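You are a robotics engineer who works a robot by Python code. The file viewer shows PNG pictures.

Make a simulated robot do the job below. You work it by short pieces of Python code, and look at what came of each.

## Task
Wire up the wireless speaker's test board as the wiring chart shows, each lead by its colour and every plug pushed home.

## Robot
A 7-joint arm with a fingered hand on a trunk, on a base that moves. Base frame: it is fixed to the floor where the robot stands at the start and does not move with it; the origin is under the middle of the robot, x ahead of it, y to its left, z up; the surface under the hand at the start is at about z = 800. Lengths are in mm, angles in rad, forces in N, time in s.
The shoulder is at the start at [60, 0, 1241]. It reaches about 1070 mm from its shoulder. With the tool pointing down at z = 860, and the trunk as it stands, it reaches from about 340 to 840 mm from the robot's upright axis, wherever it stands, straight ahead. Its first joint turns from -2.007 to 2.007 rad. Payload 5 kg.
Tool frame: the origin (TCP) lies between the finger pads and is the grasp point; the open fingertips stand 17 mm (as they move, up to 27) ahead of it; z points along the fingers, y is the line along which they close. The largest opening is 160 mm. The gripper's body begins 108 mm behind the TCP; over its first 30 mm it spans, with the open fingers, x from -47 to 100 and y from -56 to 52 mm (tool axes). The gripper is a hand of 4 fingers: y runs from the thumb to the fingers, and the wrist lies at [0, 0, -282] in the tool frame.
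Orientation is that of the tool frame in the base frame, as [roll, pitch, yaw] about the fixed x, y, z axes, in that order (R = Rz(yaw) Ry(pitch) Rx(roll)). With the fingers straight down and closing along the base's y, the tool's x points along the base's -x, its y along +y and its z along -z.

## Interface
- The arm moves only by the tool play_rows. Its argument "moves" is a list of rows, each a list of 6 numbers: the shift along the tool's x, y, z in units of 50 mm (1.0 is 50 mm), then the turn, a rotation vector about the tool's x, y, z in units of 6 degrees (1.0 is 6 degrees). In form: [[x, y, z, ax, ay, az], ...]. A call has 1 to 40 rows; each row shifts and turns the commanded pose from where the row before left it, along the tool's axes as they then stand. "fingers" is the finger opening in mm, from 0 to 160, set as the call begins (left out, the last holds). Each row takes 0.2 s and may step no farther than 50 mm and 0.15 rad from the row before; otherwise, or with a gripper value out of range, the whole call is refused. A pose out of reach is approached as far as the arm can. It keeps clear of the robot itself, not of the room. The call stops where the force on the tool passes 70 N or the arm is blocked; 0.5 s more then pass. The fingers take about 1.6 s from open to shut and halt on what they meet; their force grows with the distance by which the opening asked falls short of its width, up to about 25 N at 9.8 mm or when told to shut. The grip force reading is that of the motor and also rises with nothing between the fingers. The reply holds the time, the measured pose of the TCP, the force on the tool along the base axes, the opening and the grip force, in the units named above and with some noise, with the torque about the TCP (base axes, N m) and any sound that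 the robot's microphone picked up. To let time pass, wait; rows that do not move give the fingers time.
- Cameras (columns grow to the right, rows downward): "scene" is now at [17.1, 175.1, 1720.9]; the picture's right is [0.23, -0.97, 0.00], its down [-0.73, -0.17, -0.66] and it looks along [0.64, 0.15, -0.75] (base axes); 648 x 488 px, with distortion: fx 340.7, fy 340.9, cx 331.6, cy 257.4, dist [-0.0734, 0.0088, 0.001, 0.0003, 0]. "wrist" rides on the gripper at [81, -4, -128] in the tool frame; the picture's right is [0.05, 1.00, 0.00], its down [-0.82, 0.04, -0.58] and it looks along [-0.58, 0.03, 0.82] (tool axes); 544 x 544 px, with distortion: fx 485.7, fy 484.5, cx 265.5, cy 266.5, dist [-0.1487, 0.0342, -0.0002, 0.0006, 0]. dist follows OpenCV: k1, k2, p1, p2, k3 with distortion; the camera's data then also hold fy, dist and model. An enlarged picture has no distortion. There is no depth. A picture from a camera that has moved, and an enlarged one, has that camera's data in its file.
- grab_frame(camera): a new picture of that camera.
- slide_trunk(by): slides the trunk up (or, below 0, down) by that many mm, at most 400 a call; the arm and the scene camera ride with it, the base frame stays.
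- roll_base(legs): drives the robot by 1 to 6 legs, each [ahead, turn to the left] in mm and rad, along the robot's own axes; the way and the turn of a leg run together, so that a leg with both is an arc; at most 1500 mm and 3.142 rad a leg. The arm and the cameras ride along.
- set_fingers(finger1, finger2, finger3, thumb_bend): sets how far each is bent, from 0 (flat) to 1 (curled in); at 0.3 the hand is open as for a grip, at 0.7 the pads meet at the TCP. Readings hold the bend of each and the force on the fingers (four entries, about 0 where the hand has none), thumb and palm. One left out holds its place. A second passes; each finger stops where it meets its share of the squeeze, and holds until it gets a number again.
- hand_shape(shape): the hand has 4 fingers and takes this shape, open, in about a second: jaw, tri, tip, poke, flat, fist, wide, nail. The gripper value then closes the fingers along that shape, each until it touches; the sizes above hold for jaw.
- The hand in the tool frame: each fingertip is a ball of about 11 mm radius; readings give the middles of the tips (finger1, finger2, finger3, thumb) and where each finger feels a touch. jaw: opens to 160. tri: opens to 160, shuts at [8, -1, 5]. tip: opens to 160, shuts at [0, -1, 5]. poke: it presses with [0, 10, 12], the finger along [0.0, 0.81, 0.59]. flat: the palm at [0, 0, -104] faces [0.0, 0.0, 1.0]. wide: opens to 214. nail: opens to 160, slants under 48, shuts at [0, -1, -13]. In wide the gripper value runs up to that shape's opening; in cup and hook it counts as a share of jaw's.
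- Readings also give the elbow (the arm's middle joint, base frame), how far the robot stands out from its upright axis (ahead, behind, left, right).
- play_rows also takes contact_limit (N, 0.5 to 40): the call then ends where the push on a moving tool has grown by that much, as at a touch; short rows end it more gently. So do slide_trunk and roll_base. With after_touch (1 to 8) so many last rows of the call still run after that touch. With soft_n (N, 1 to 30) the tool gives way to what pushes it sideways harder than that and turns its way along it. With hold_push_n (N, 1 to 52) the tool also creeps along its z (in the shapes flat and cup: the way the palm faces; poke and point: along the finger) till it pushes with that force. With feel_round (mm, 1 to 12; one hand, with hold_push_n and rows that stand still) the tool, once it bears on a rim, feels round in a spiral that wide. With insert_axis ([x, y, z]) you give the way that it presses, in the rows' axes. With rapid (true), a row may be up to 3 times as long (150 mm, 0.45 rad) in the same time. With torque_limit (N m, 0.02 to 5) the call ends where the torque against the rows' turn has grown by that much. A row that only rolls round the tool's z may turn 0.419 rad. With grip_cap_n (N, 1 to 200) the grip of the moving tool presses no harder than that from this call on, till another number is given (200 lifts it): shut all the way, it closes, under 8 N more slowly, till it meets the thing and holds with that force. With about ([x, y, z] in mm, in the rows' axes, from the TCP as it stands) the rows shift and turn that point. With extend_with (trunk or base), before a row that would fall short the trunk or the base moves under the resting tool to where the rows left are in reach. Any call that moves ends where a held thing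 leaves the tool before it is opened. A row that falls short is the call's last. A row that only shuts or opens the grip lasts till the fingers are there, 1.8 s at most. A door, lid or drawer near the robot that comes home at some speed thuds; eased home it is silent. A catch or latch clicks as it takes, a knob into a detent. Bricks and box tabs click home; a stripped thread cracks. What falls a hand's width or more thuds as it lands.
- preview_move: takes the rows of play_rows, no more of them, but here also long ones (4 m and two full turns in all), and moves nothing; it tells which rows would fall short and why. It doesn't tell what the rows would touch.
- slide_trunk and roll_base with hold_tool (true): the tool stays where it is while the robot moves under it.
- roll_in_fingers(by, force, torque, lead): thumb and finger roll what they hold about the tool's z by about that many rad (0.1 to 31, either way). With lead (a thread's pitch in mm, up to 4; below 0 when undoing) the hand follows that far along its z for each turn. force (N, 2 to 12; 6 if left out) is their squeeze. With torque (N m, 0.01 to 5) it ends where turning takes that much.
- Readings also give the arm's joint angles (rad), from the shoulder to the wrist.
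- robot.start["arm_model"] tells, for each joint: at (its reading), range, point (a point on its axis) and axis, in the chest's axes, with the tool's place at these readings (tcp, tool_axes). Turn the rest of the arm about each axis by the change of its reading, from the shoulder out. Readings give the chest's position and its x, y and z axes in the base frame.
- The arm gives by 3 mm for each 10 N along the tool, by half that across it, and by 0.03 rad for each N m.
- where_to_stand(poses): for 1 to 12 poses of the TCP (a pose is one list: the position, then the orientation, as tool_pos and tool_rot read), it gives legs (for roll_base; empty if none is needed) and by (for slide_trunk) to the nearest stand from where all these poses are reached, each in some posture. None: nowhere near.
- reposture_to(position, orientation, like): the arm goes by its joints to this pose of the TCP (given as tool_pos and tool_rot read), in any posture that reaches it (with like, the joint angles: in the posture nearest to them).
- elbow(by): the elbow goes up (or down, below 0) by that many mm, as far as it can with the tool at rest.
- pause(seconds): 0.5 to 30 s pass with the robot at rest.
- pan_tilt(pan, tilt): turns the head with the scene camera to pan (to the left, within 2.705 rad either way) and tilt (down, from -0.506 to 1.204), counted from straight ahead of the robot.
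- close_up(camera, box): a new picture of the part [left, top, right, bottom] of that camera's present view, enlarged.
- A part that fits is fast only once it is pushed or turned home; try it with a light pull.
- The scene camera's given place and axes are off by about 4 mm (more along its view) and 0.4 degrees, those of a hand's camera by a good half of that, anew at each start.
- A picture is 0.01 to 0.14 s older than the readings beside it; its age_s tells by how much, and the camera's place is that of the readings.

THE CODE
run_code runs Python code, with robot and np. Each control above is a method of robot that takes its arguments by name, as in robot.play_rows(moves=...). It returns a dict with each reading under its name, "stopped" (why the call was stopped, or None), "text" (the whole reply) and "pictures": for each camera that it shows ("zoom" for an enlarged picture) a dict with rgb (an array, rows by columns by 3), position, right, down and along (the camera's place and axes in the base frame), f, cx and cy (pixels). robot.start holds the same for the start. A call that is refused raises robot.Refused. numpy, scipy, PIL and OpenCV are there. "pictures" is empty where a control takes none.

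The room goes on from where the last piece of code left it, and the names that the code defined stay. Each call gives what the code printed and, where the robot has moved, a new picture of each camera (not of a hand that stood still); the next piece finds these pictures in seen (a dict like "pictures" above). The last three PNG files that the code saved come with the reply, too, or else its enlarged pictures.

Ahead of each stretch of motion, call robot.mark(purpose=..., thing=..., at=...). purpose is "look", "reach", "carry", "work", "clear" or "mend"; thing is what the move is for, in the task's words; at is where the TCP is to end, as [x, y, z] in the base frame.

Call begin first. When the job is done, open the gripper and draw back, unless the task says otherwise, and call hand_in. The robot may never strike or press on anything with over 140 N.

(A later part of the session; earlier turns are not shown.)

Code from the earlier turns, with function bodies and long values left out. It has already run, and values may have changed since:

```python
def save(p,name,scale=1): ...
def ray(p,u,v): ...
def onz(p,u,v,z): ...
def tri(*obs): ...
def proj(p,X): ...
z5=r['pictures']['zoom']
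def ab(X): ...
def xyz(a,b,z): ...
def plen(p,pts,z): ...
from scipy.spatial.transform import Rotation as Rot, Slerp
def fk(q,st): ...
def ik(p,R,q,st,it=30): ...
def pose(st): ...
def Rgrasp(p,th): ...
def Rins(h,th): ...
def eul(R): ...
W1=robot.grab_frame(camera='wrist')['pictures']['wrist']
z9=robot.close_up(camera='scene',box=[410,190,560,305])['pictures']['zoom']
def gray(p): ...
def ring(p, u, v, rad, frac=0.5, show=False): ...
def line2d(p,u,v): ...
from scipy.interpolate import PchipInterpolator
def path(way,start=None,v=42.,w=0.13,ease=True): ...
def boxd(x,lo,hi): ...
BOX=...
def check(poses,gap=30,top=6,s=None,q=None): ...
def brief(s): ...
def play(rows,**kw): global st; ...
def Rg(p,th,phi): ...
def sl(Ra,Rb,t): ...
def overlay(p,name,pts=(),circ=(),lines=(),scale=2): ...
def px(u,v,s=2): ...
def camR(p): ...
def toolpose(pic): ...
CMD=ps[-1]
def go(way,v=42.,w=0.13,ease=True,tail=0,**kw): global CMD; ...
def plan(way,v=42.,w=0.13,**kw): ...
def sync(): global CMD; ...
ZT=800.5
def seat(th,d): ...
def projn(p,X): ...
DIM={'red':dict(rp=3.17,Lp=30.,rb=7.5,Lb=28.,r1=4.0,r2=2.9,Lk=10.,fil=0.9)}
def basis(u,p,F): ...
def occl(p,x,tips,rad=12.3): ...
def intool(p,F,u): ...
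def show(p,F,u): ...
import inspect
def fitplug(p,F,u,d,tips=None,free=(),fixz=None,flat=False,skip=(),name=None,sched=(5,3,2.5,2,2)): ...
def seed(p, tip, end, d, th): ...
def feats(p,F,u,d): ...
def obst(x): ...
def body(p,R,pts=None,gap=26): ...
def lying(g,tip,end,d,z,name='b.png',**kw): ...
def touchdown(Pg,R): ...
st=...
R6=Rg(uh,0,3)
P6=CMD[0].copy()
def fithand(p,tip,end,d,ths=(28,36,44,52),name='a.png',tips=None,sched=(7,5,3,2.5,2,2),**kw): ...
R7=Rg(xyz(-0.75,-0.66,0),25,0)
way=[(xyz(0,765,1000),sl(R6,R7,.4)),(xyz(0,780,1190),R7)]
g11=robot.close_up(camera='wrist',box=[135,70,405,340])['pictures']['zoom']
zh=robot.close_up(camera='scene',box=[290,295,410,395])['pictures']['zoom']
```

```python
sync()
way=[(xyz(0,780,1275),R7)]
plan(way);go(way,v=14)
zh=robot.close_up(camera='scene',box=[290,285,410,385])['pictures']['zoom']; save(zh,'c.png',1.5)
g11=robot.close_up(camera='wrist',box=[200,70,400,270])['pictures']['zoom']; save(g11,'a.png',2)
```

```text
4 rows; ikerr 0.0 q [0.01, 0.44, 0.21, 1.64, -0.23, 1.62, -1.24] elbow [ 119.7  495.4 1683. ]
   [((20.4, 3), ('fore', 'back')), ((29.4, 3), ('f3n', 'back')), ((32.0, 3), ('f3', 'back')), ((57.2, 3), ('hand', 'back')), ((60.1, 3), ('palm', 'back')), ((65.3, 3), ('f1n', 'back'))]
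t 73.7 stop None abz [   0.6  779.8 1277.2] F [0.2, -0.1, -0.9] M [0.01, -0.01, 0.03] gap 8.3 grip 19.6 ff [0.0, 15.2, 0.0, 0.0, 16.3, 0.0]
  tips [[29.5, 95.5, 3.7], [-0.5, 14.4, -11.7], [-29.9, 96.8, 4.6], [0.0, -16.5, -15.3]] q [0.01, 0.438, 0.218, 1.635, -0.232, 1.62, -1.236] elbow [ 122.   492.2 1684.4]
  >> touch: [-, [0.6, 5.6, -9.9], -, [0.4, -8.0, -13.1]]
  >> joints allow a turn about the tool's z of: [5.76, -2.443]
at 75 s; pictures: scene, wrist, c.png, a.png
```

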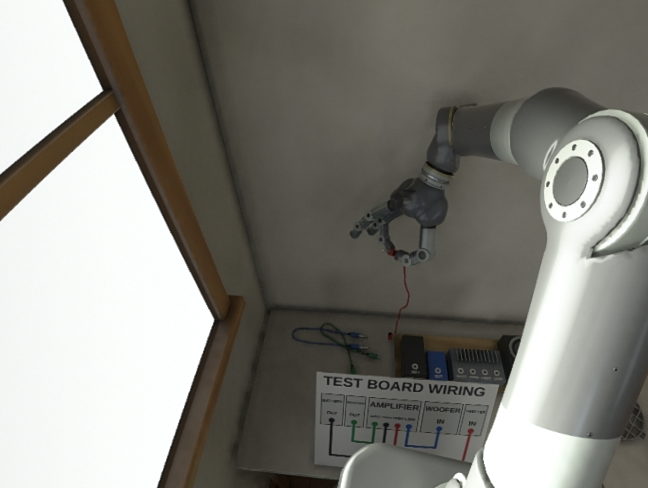

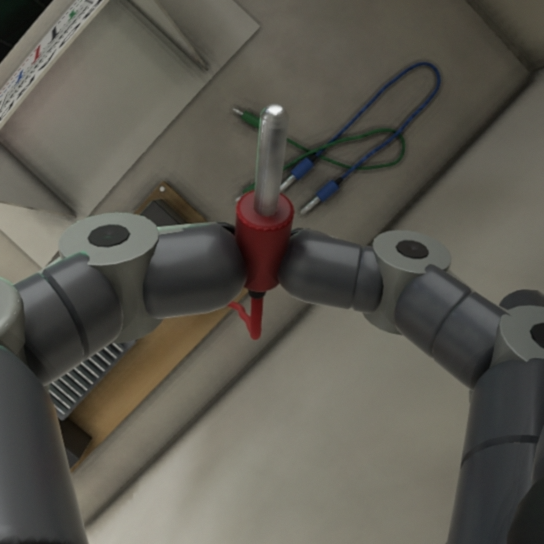

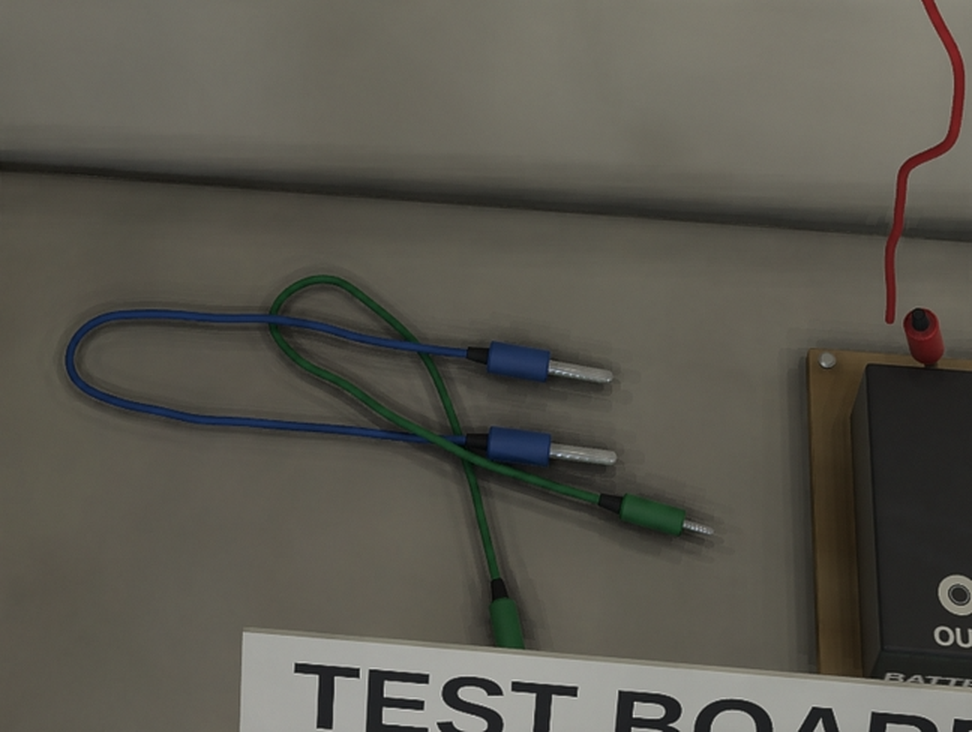

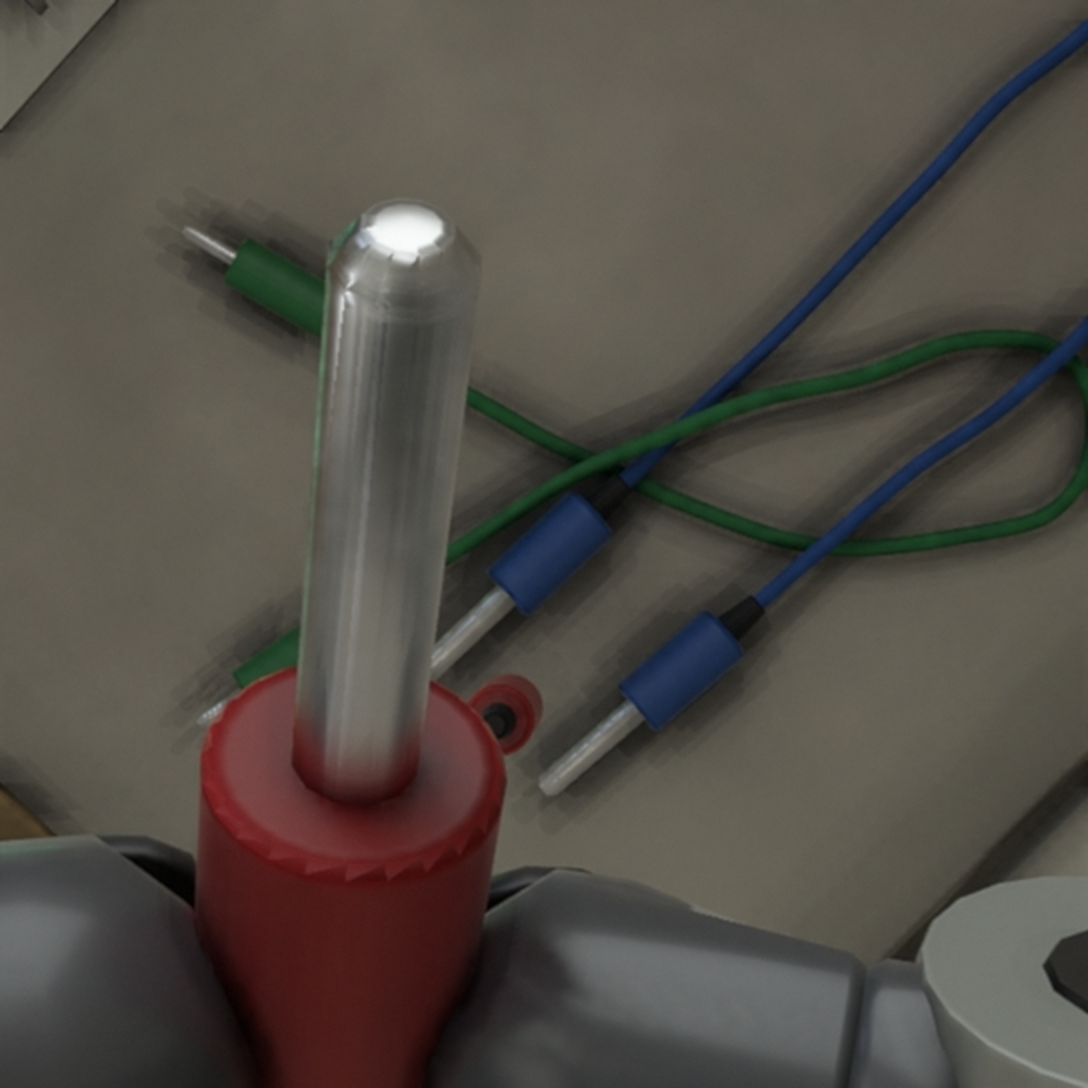

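```python
print('grille',[ab(onz(W1,u,v,812)) for u,v in ((108,245),(178,318),(38,290),(110,355),(170,300))])
print('black loop',[ab(onz(W1,u,v,802)) for u,v in ((290,214),(271,120),(313,120))])
print('driver',ab(onz(z9,540,400,840)),ab(onz(z9,520,362,802)),'table2 corner',ab(onz(z5,492,213,800)),ab(onz(W1,32,110,800)))
BOX['grille']=((622,560,790),(790,730,825));BOX['driver']=((790,440,790),(960,620,900))
sync()
g11=robot.close_up(camera='wrist',box=[135,70,405,340])['pictures']['zoom']
Ft,ut=fithand(g11,(558,150),(493,908),DIM['red'],ths=(-14,-16),name='b.png')
def Rpsi(h,psi): return Rins(h,90-psi)
hT=xyz(-0.4,0.92,0);hT/=np.linalg.norm(hT)
TIPt=Ft+30.6*ut
Rc1=Rg(-hT,15,0)
wayA=[(xyz(40,770,1375),sl(R7,Rc1,.2)),(xyz(330,720,1385),sl(R7,Rc1,.7)),(xyz(520,560,1340),Rc1),(xyz(590,425,1300),Rc1)]
rows,psA=path(wayA,start=CMD,v=30);q=check(psA)
wayB=[(xyz(575,450,1235),Rg(-hT,5,0)),(xyz(520,570,1130),Rpsi(hT,15)),(xyz(490,650,1020),Rpsi(hT,40)),(xyz(545,720,950),Rpsi(hT,50))]
rows,psB=path(wayB,start=psA[-1],v=30);q=check(psB,q=q)
Rh=Rpsi(hT,90);Ph=xyz(554,712,873)-Rh@TIPt;print(ab(Ph))
rows,psC=path([(Ph+[0,0,15],Rh),(Ph,Rh)],start=psB[-1],v=30);q=check(psC,q=q,top=10)
```

```text
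grille [array([645.6, 569.9, 812. ]), array([642.1, 711.7, 812. ]), array([779.1, 573.9, 812. ]), array([775.3, 718.6, 812. ]), array([632. , 680.4, 812. ])]
black loop [array([432.7, 653.7, 802. ]), array([393.4, 542.2, 802. ]), array([354.5, 565.2, 802. ])]
driver [836.9 541.2 840. ] [889.1 599.6 802. ] table2 corner [617.3 387.5 800. ] [610.6 392.8 800. ]
-14 (0.373, 79)  tool F [20.81, -1.43, -15.84] theta -16.5 yaw 1.3 | world [  -6.   769.7 1299. ] u [-57.5 -48.2  66.1]
-16 (0.371, 79)  tool F [20.81, -1.43, -15.83] theta -16.5 yaw 1.3 | world [  -6.   769.7 1299. ] u [-57.5 -48.2  66.1]
29 rows; ikerr 0.1004 q [1.95, 0.58, 1.31, 1.79, -1.32, 1.64, -3.0] elbow [ 309.1  217.5 1667.8]
   [((19.5, 2), ('fore', 'back')), ((33.2, 0), ('f3n', 'back')), ((35.7, 0), ('f3', 'back')), ((57.9, 1), ('hand', 'back')), ((61.5, 0), ('palm', 'back')), ((70.6, 0), ('f1n', 'back'))]
18 rows; ikerr 0.0875 q [1.85, 1.89, 1.38, 1.52, -1.35, 1.01, -3.0] elbow [ 448.2  183.6 1221.2]
   [((52.6, 17), ('f1', 'woofer')), ((58.1, 17), ('f2', 'woofer')), ((63.8, 17), ('f1n', 'woofer')), ((64.1, 17), ('f2m', 'woofer')), ((69.7, 17), ('f2', 'tweeter')), ((70.6, 12), ('f3n', 'chart'))]
[543.5 734.2 923.1]
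7 rows; ikerr 0.8546 q [1.62, 2.57, 2.18, 0.99, -1.57, 1.68, -3.0] elbow [ 329.8  282.8 1037.6]
   [((4.4, 6), ('f1', 'woofer')), ((9.5, 6), ('cam', 'grille')), ((17.0, 6), ('f1n', 'woofer')), ((20.6, 6), ('cam', 'table')), ((21.1, 6), ('f2m', 'woofer')), ((24.8, 6), ('f2', 'woofer')), ((32.3, 6), ('f2k', 'woofer')), ((35.1, 6), ('f2', 'tweeter')), ((35.1, 6), ('th', 'tweeter')), ((35.8, 6), ('f2m', 'tweeter'))]
at 78 s; pictures: b.png
```

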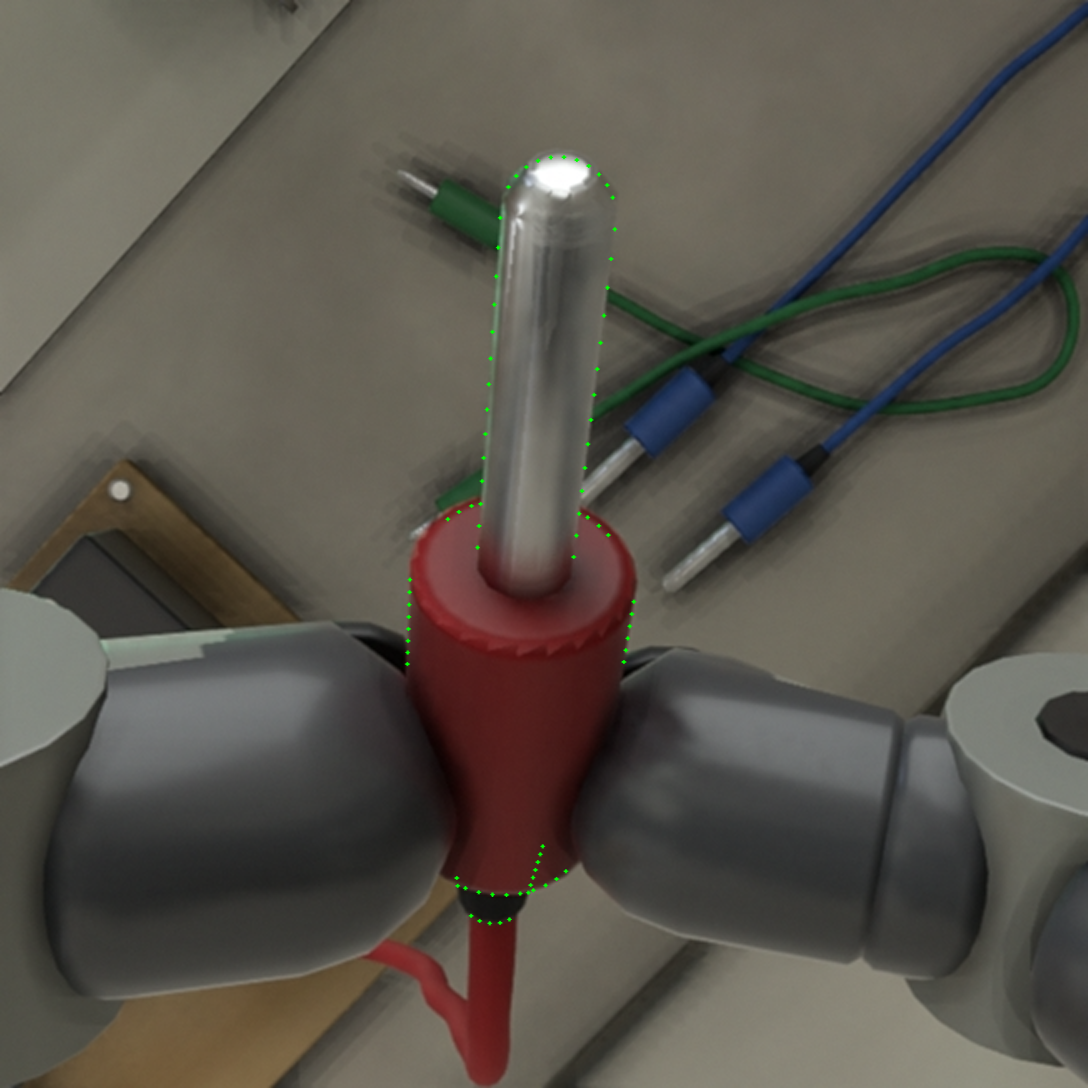

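```python
pL=xyz(-0.3,-0.95,0);pL/=np.linalg.norm(pL)
Rc1=Rg(xyz(-0.6,-0.8,0),25,0)
wayA=[(xyz(30,765,1372),R7),(xyz(330,715,1380),sl(R7,Rc1,.6)),(xyz(470,580,1340),Rc1),(xyz(518,450,1315),Rc1)]
rows,psA=path(wayA,start=CMD,v=24);q=check(psA)
print(robot.preview_move(moves=rows)['text'])
```

```text
33 rows; ikerr 0.0 q [0.89, 0.37, -0.09, 1.63, -0.76, 1.86, -2.6] elbow [ 251.9  383.  1696.6]
   [((22.8, 0), ('fore', 'back')), ((31.5, 0), ('f3n', 'back')), ((34.1, 0), ('f3', 'back')), ((59.4, 0), ('hand', 'back')), ((62.2, 0), ('palm', 'back')), ((67.5, 0), ('f1n', 'back'))]
every row is in reach
fingertips at the last pose, as now bent (base frame): [[639.0, -82.0, 1325.0], [669.0, -165.0, 1327.0], [693.0, -86.0, 1300.0], [668.0, -195.0, 1330.0]]
at 82 s; pictures: scene, wrist
```

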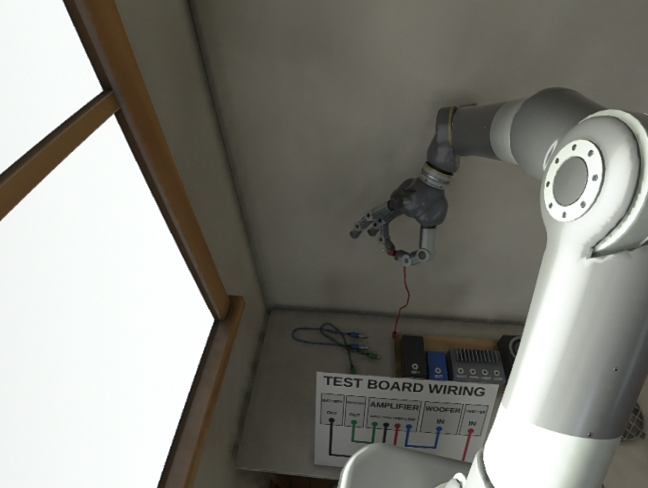

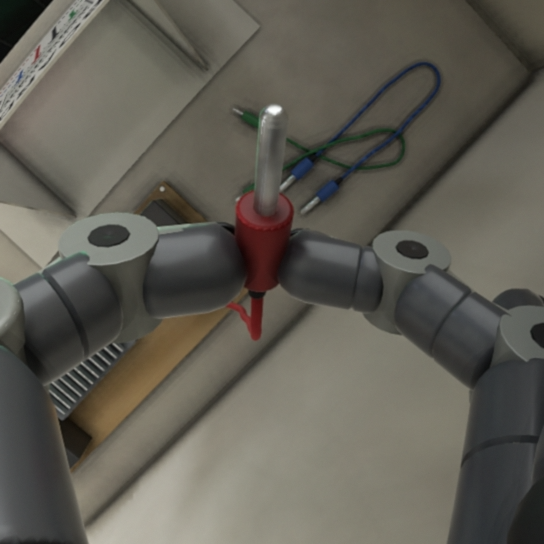

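```python
_src=inspect.getsource if False else None
def path(way,start=None,v=42.,w=0.13,ease=True):
    p0,R0=start if start is not None else pose(st)
    P=np.array([p0]+[np.array(x[0],float) for x in way]);Rs=Rot.from_matrix([R0]+[x[1] for x in way])
    seg=np.maximum(np.linalg.norm(np.diff(P,axis=0),axis=1)/v,(Rs[:-1].inv()*Rs[1:]).magnitude()/w)+1e-6
    T=np.r_[0,np.cumsum(seg)];tt=np.linspace(0,T[-1],600)
    PP=PchipInterpolator(T,P)(tt) if len(T)>2 else P[0]+np.outer(tt/T[-1],P[1]-P[0])
    Q=Rs.as_quat()
    for i in range(1,len(Q)):
        if Q[i]@Q[i-1]<0:Q[i]*=-1
    RR=Rot.from_quat(PchipInterpolator(T,Q)(tt)) if len(T)>2 else Slerp(T,Rs)(tt)
    c=np.r_[0,np.cumsum(np.maximum(np.linalg.norm(np.diff(PP,axis=0),axis=1)/v,(RR[:-1].inv()*RR[1:]).magnitude()/w)+1e-9)]
    m=int(ease) if c[-1]>1.5 else 0
    n=max(int(np.ceil(c[-1]+m)),1);i=np.arange(n);wts=np.minimum(1,np.minimum(i+1,n-i)/(m+1.))
    while wts.sum()<c[-1]-1e-6:
        n+=1;i=np.arange(n);wts=np.minimum(1,np.minimum(i+1,n-i)/(m+1.))
    cs=np.cumsum(wts)/wts.sum()*c[-1];ti=np.clip(np.interp(cs,c,tt),0,T[-1])
    Pn=np.array([np.interp(ti,tt,PP[:,k]) for k in range(3)]).T;Rn=Slerp(tt,RR)(ti).as_matrix()
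    rows=[];p,R=p0,R0
    for pn,rn in zip(Pn,Rn):
        rows.append([*(R.T@(pn-p)/50),*(Rot.from_matrix(R.T@rn).as_rotvec()/np.radians(6))]);p,R=pn,rn
    return [[float(x) for x in r_] for r_ in rows],list(zip(Pn,Rn))
sync();print(len(path(wayA,start=CMD,v=24,ease=5)[0]))
go(wayA,v=24,ease=5)
zh=robot.close_up(camera='scene',box=[430,300,648,488])['pictures']['zoom']; save(zh,'c.png',1.5)
```

```text
37
t 93.6 stop None abz [ 517.5  450.9 1315.7] F [-0.1, 0.0, 0.1] M [-0.03, 0.02, 0.02] gap 8.2 grip 20.3 ff [0.0, 14.5, 0.1, 0.0, 15.9, 0.0]
  tips [[29.5, 95.5, 3.7], [-0.3, 13.1, -11.6], [-30.0, 94.5, 4.0], [0.0, -16.5, -15.3]] q [0.892, 0.365, -0.082, 1.632, -0.756, 1.866, -2.595] elbow [ 252.2  381.5 1700.8]
  >> touch: [-, [0.3, 6.1, -10.6], -, [0.3, -7.8, -13.6]]
  >> joints allow a turn about the tool's z of: [6.283, -0.349]
at 94 s; pictures: scene, wrist, c.png
```

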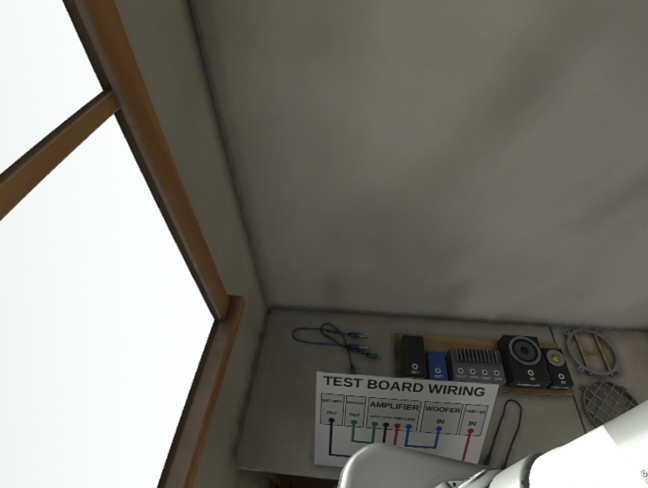

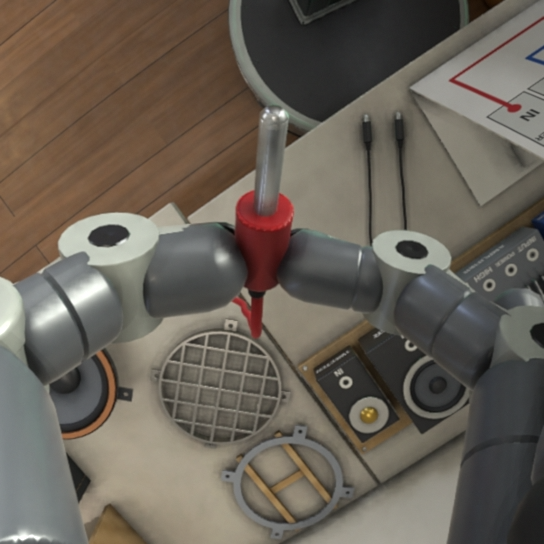

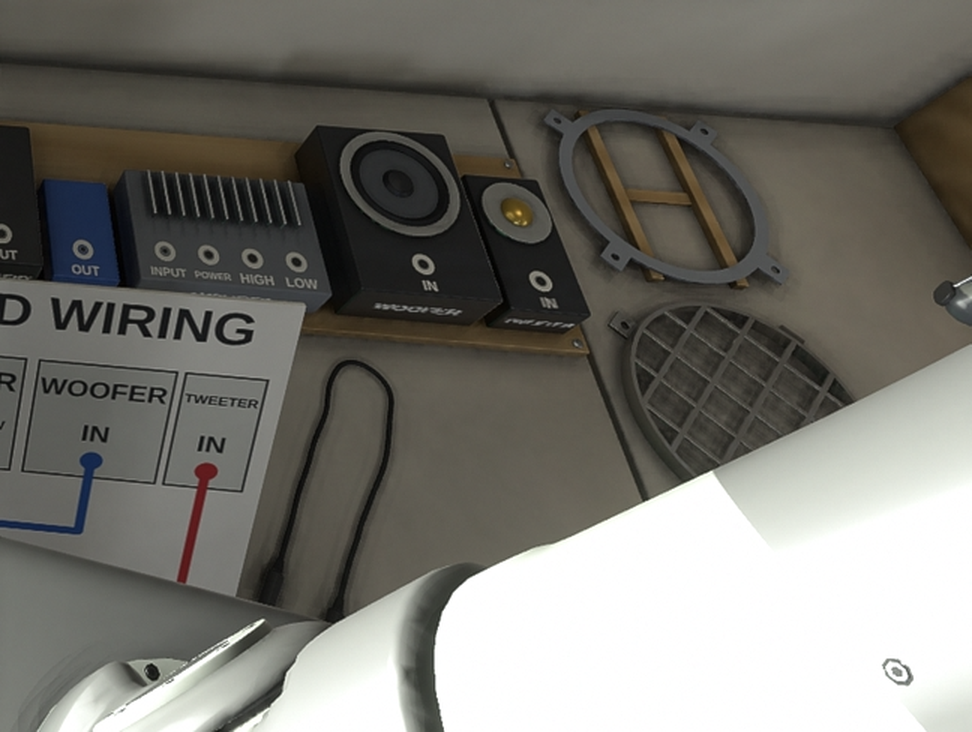

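```python
sync()
off=-xyz(-0.6,-0.8,0)*32
wayB=[(xyz(532,452,1275)-off,Rc1),(xyz(546,500,1225)-off,Rc1),(xyz(566,565,1165)-off,Rc1),(xyz(582,620,1105)-off,Rc1)]
plan(wayB,v=18)
go(wayB,v=18,ease=2)
zh=robot.close_up(camera='scene',box=[470,350,630,488])['pictures']['zoom']; save(zh,'c.png',1.5)
```

```text
18 rows; ikerr 0.0 q [0.79, 0.89, -0.01, 1.32, -0.6, 1.62, -2.3] elbow [ 359.5  490.4 1562.8]
   [((175.6, 16), ('f1n', 'chart')), ((177.0, 16), ('f1', 'chart')), ((189.3, 17), ('fore', 'back')), ((202.6, 12), ('f3n', 'chart')), ((203.7, 12), ('f3', 'chart')), ((204.0, 17), ('f3', 'woofer'))]
t 101.1 stop None abz [ 560.9  596.6 1106.4] F [0.7, -0.4, -0.8] M [0.01, 0.0, 0.01] gap 8.2 grip 19.8 ff [0.1, 14.6, 0.0, 0.0, 15.9, 0.1]
  tips [[29.5, 95.5, 3.7], [-0.3, 13.1, -11.6], [-30.0, 94.5, 4.0], [0.0, -16.5, -15.3]] q [0.78, 0.888, -0.017, 1.319, -0.597, 1.62, -2.304] elbow [ 359.8  492.6 1564.9]
  >> touch: [-, [0.4, 5.8, -9.6], -, [-0.3, -7.8, -13.5]]
  >> joints allow a turn about the tool's z of: [6.283, -0.873]
at 101 s; pictures: scene, wrist, c.png
```

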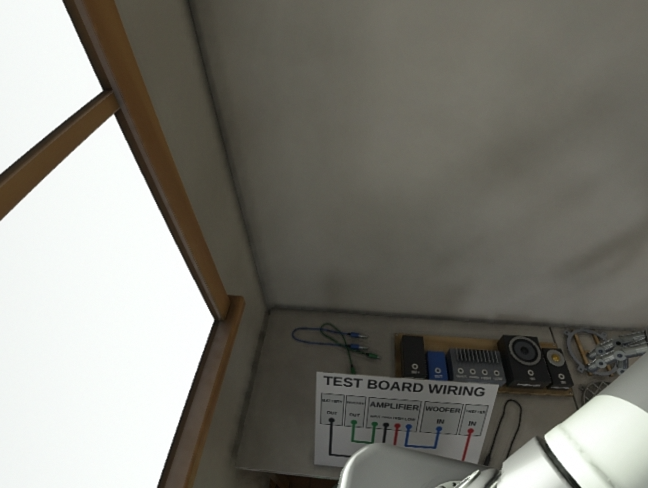

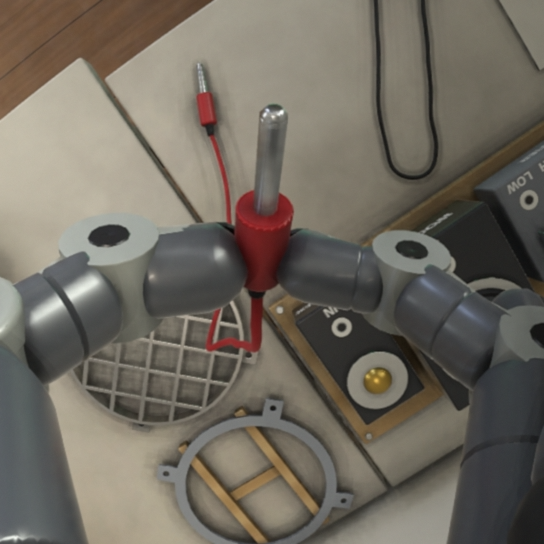

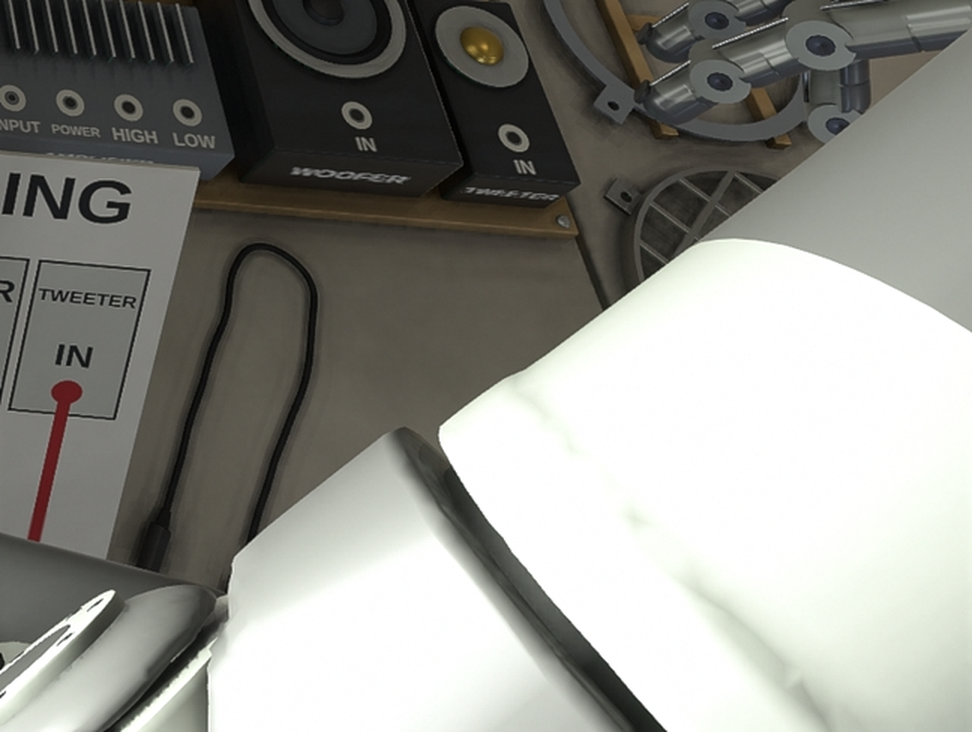

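```python
gw=seen['wrist']
t=onz(gw,200,63,808);e=onz(gw,212,135,808);print(ab(t),ab(e),np.linalg.norm(t-e),ab((t-e)/np.linalg.norm(t-e)*100))
print([ab(onz(gw,u,v,802)) for u,v in ((222,170),(229,215))])
print('seam',[ab(onz(gw,u,v,800)) for u,v in ((105,80),(195,220))],[ab(onz(gw,u,v,800)) for u,v in ((83,58),(100,82))])
gz=robot.close_up(camera='wrist',box=[50,30,270,250])['pictures']['zoom']; save(gz,'a.png',2)
```

```text
[536.6 462.7 808. ] [564.  521.8 808. ] 65.08212519294672 [-42.1 -90.7   0. ]
[array([574.6, 552.5, 802. ]), array([592.9, 590.4, 802. ])]
seam [array([616.8, 422.6, 800. ]), array([622.1, 576.4, 800. ])] [array([622.1, 393.8, 800. ]), array([621.7, 421.4, 800. ])]
at 101 s; pictures: a.png
```

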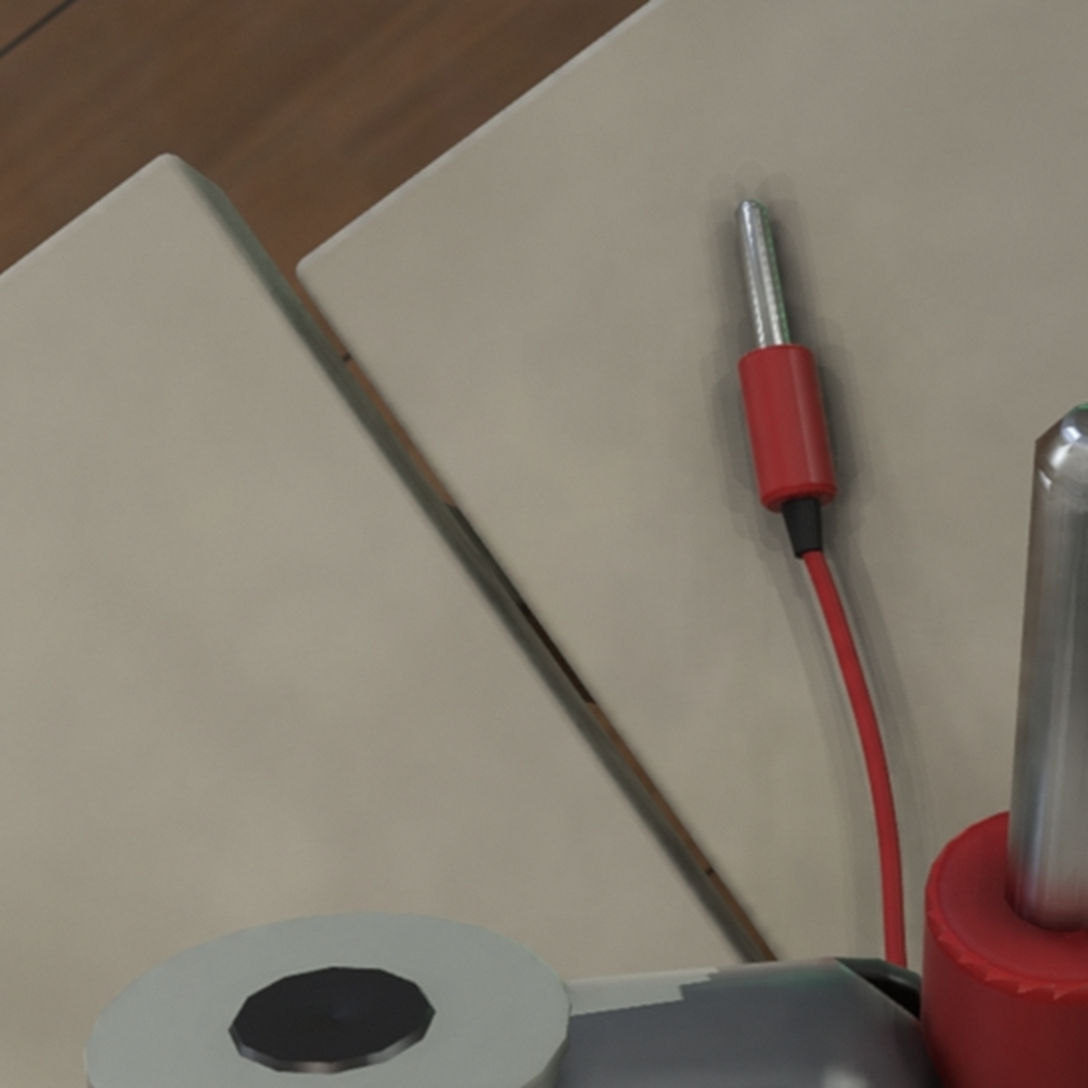

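```python
sync()
Rrel=Rg(pL,-17,5);Prel=xyz(440,492,812)-Rrel@np.array([0,-1.4,-10])
wayC=[(xyz(525,635,1030),Rg(xyz(-0.6,-0.8,0),15,0)),(xyz(470,610,935),Rg(xyz(-0.45,-0.9,0),2,2)),(xyz(455,555,872),Rg(pL,-10,4))]
q=plan(wayC,v=20);check([(Prel,Rrel)],q=q)
go(wayC,v=20,ease=1)
gz=robot.close_up(camera='scene',box=[470,350,630,488])['pictures']['zoom']; save(gz,'c.png',1.5)
```

```text
16 rows; ikerr 0.0 q [1.12, 0.99, 0.22, 2.08, -0.33, 0.02, -2.08] elbow [ 423.6  409.3 1531.1]
   [((48.9, 13), ('f3', 'amp')), ((50.9, 12), ('f3', 'woofer')), ((52.0, 13), ('f3n', 'amp')), ((56.9, 15), ('f1', 'chart')), ((59.0, 15), ('f1n', 'chart')), ((63.6, 12), ('f3n', 'woofer'))]
1 rows; ikerr 0.0 q [1.34, 1.19, 0.21, 2.11, -0.4, -0.28, -2.12] elbow [ 469.9  338.2 1458.1]
   [((2.1, 0), ('th', 'table')), ((2.3, 0), ('thm', 'table')), ((4.7, 0), ('f2', 'table')), ((6.5, 0), ('f1', 'table')), ((13.6, 0), ('f1n', 'table')), ((17.9, 0), ('f2m', 'table'))]
t 104.6 stop None abz [455.2 556.  873.6] F [0.2, 0.1, -1.4] M [-0.01, -0.03, 0.02] gap 8.3 grip 19.7 ff [0.0, 14.3, 0.0, 0.0, 15.8, 0.1]
  tips [[29.5, 95.5, 3.7], [-0.3, 13.1, -11.6], [-30.0, 94.5, 4.0], [0.0, -16.5, -15.3]] q [1.114, 0.983, 0.216, 2.091, -0.354, 0.009, -2.046] elbow [ 421.1  412.  1531.8]
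  >> touch: [-, [0.7, 6.3, -9.8], -, [0.3, -7.9, -13.3]]
  >> joints allow a turn about the tool's z of: [6.283, -1.92]
at 105 s; pictures: scene, wrist, c.png
```

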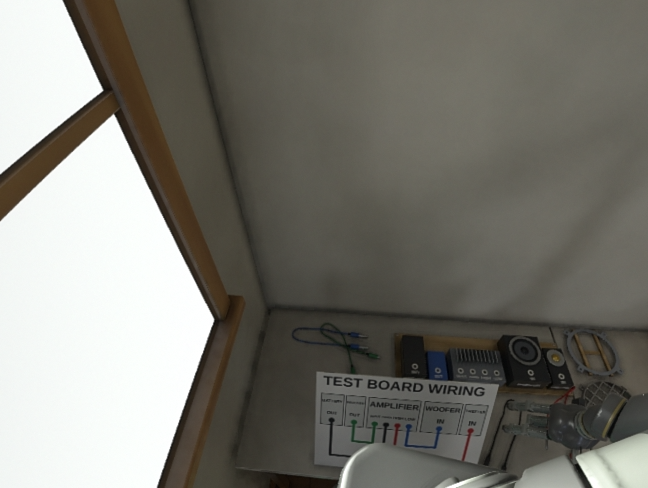

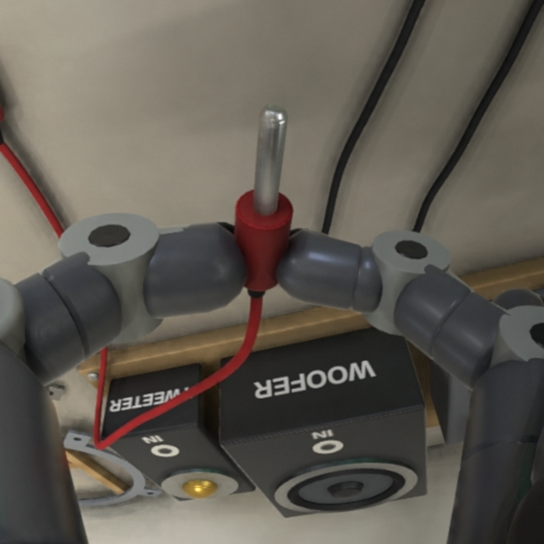

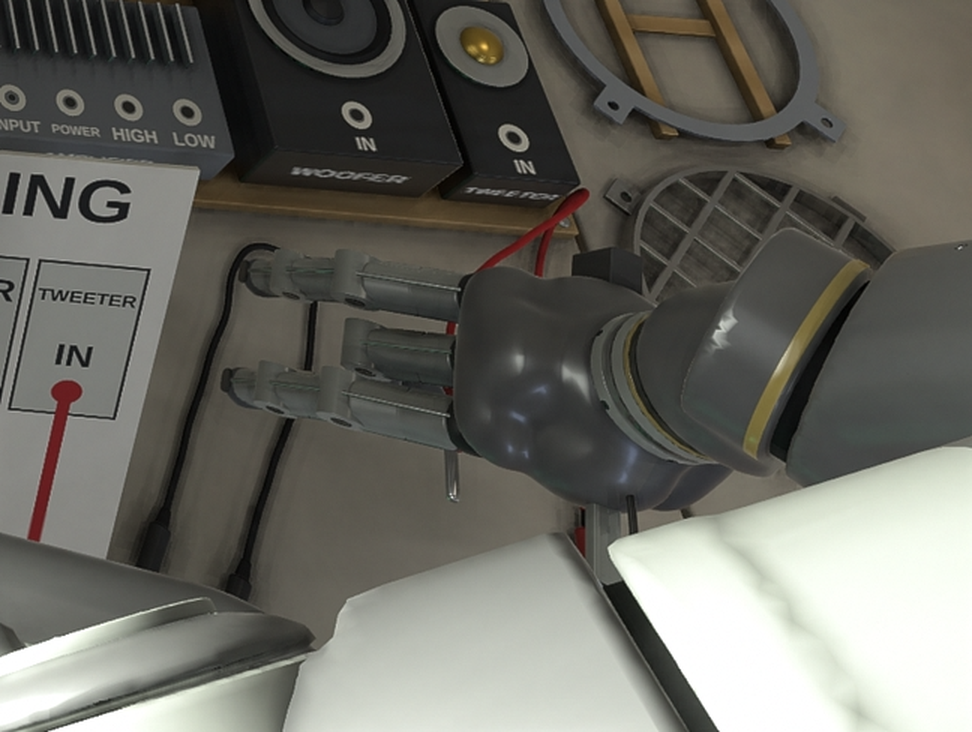

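```python
sync()
go([(Prel+[0,0,22]-pL*14,Rrel)],v=18,fingers=0,grip_cap_n=5)
sync();T=np.array(st['fingertips']);low=min((Prel+Rrel@T[k])[2]-11 for k in(0,2));print('free tips would be at',low)
go([(Prel+[0,0,max(0,ZT+1-low)],Rrel)],v=8,contact_limit=5)
robot.mark(purpose='clear',thing='red lead, first plug',at=list(Prel+[0,0,20]))
play([[0]*6],fingers=27)
gz=robot.close_up(camera='wrist',box=[135,70,405,340])['pictures']['zoom']; save(gz,'a.png',2)
```

```text
t 106.1 stop None abz [445.1 508.4 824.8] F [0.3, -0.8, 0.1] M [0.02, -0.03, -0.02] gap 8.1 grip 5.6 ff [0.0, 4.2, 0.0, 0.0, 4.4, 0.0]
  tips [[30.1, 96.3, 4.1], [-0.3, 13.1, -11.6], [-29.9, 96.9, 3.9], [0.4, -18.5, -14.4]] q [1.333, 1.134, 0.237, 2.131, -0.403, -0.234, -2.121] elbow [ 465.4  340.8 1480.9]
  >> touch: [-, [0.6, 5.1, -9.3], -, [0.8, -7.7, -9.9]]
  >> joints allow a turn about the tool's z of: [6.283, -3.142]
free tips would be at 787.3156291288602
t 107.2 stop None abz [439.7 496.3 816.8] F [-0.3, -0.1, -0.2] M [-0.01, -0.02, 0.01] gap 8.2 grip 4.7 ff [0.1, 4.2, 0.0, 0.0, 4.4, 0.1]
  tips [[30.6, 98.8, 3.1], [-0.3, 13.1, -11.6], [-29.5, 98.5, 2.3], [0.4, -18.5, -14.4]] q [1.344, 1.154, 0.218, 2.142, -0.403, -0.271, -2.119] elbow [ 467.1  340.1 1473.4]
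  >> touch: [-, [1.7, 4.5, -9.9], -, [0.4, -8.8, -10.2]]
  >> joints allow a turn about the tool's z of: [6.283, -3.142]
t 108.9 stop None abz [439.9 496.3 816.9] F [0.5, -0.9, 0.3] M [-0.02, 0.01, -0.05] gap 26.8 grip 0.0 ff [0.0, 0.0, 0.1, 0.1, 0.1, 0.0]
  tips [[30.5, 124.2, -15.4], [0.1, 24.4, -12.3], [-29.7, 121.1, -10.5], [0.6, -27.0, -14.5]] q [1.342, 1.152, 0.218, 2.142, -0.403, -0.269, -2.117] elbow [ 467.1  340.1 1473.4]
  >> mean force: [0.07, 0.14, 0.02]
  >> joints allow a turn about the tool's z of: [6.283, -3.142]
at 109 s; pictures: scene, wrist, a.png
```

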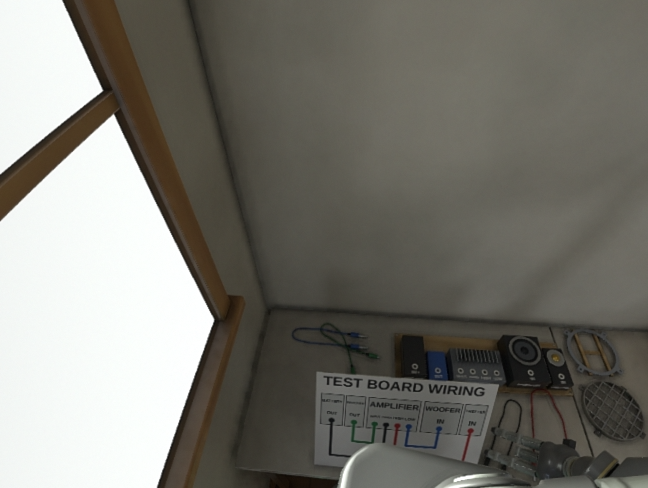

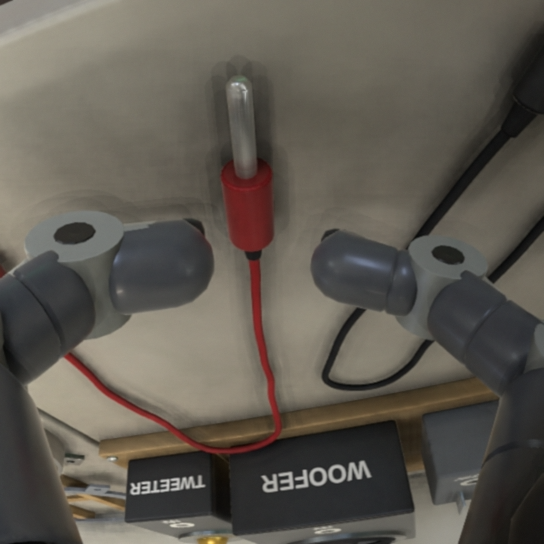

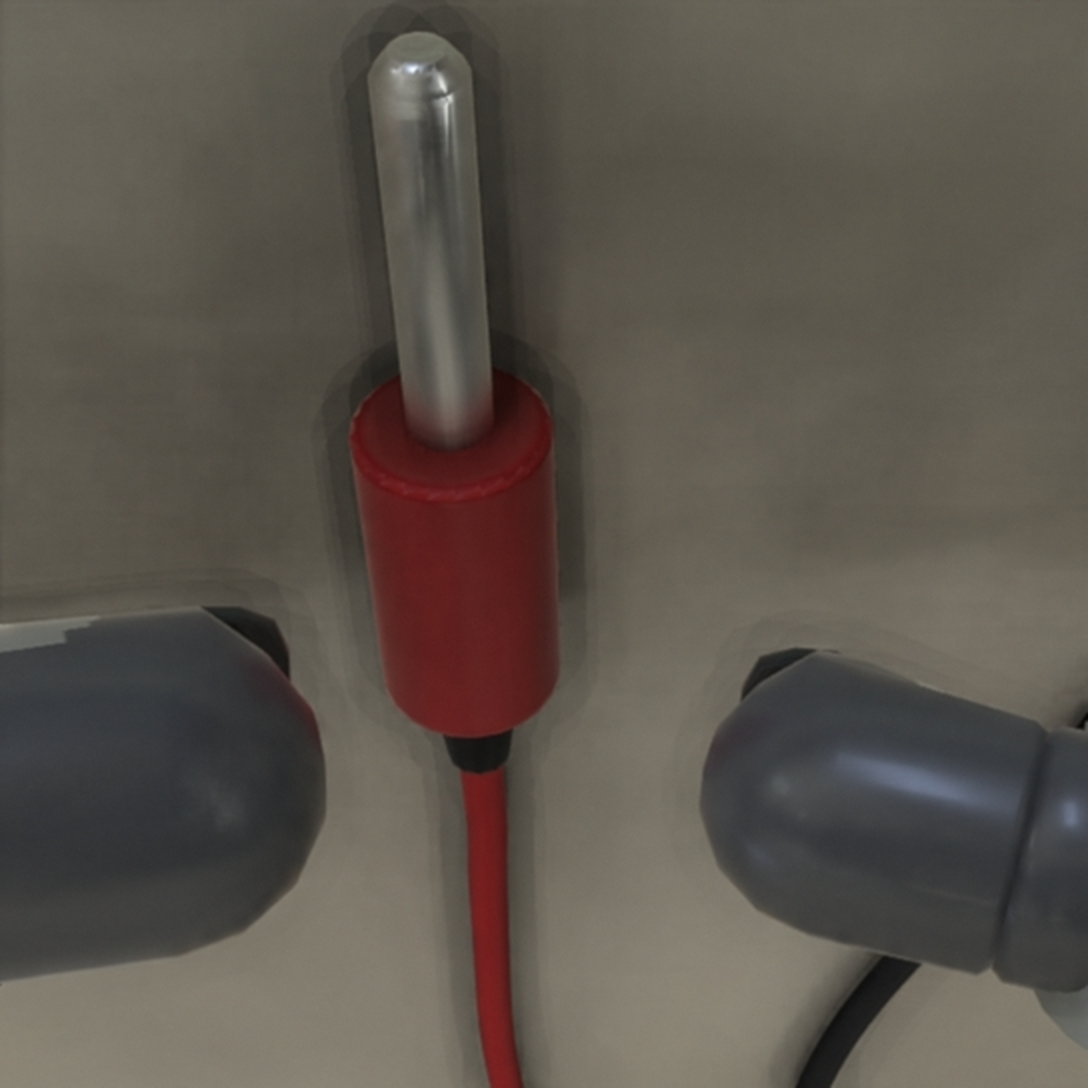

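```python
F,u=seed(gz,(420,31),(480,755),DIM['red'],-17);F,u,_,er=fitplug(gz,F,u,DIM['red'],name='b.png',sched=(8,5,3,2,2));print(er);show(gz,F,u)
uh=np.r_[u[:2],0];uh/=np.linalg.norm(uh)
R8=Rg(uh,50,9);G=F-19*u;Pg=np.r_[G[:2],808]-R8@seat(50,8.3)
sync();way=[(Pg+[0,0,28],sl(CMD[1],R8,.5)),(Pg+[0,0,24],R8)]
q=plan(way,w=0.14);check([(Pg,R8)],q=q)
print('f3 spot',ab(Pg+R8@[-30,124,-14]),'black strands',[ab(onz(W1,a_,b_,802)) for a_,b_ in ((313,70),(313,120),(315,170),(271,70),(271,120))])
robot.mark(purpose='reach',thing='red lead, first plug',at=list(Pg))
go(way,w=0.14,fingers=24)
g8b=robot.close_up(camera='wrist',box=[135,130,375,370])['pictures']['zoom']; save(g8b,'a.png',2)
```

```text
(0.279, 121)
  tool F [22.94, -7.05, 2.08] theta -17.1 yaw -4.8 | world [437.7 474.5 807.9] u [-22.3 -97.5  -0.6]
10 rows; ikerr 0.0001 q [0.6, 1.45, -0.1, 1.32, -0.67, 1.43, -2.43] elbow [ 364.8  579.1 1360.1]
   [((16.9, 2), ('f1n', 'chart')), ((20.1, 0), ('th', 'table')), ((20.4, 0), ('thm', 'table')), ((20.8, 2), ('f1', 'chart')), ((22.7, 0), ('f2', 'table')), ((25.7, 9), ('f3', 'table'))]
1 rows; ikerr 0.0 q [0.61, 1.51, -0.1, 1.26, -0.67, 1.43, -2.43] elbow [ 365.5  578.2 1336.1]
   [((-1.5, 0), ('thm', 'table')), ((0.8, 0), ('th', 'table')), ((1.7, 0), ('f3', 'table')), ((7.0, 0), ('f3n', 'table')), ((7.6, 0), ('f2', 'table')), ((12.9, 0), ('thk', 'table'))]
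f3 spot [323.5 540.2 813.2] black strands [array([329.3, 518.2, 802. ]), array([354.5, 565.2, 802. ]), array([380.1, 618.3, 802. ]), array([366.3, 496.3, 802. ]), array([393.4, 542.2, 802. ])]
t 111.4 stop None abz [439.4 483.3 829.9] F [0.0, 0.4, 0.1] M [-0.02, -0.02, 0.01] gap 24.1 grip 0.1 ff [0.1, 0.0, 0.1, 0.0, 0.0, 0.1]
  tips [[30.0, 124.4, -15.1], [0.7, 22.4, -11.8], [-30.2, 120.6, -12.0], [0.0, -24.7, -13.0]] q [0.6, 1.447, -0.105, 1.319, -0.661, 1.435, -2.438] elbow [ 367.3  578.  1359.1]
  >> joints allow a turn about the tool's z of: [4.887, -0.698]
at 111 s; pictures: scene, wrist, b.png, a.png
```

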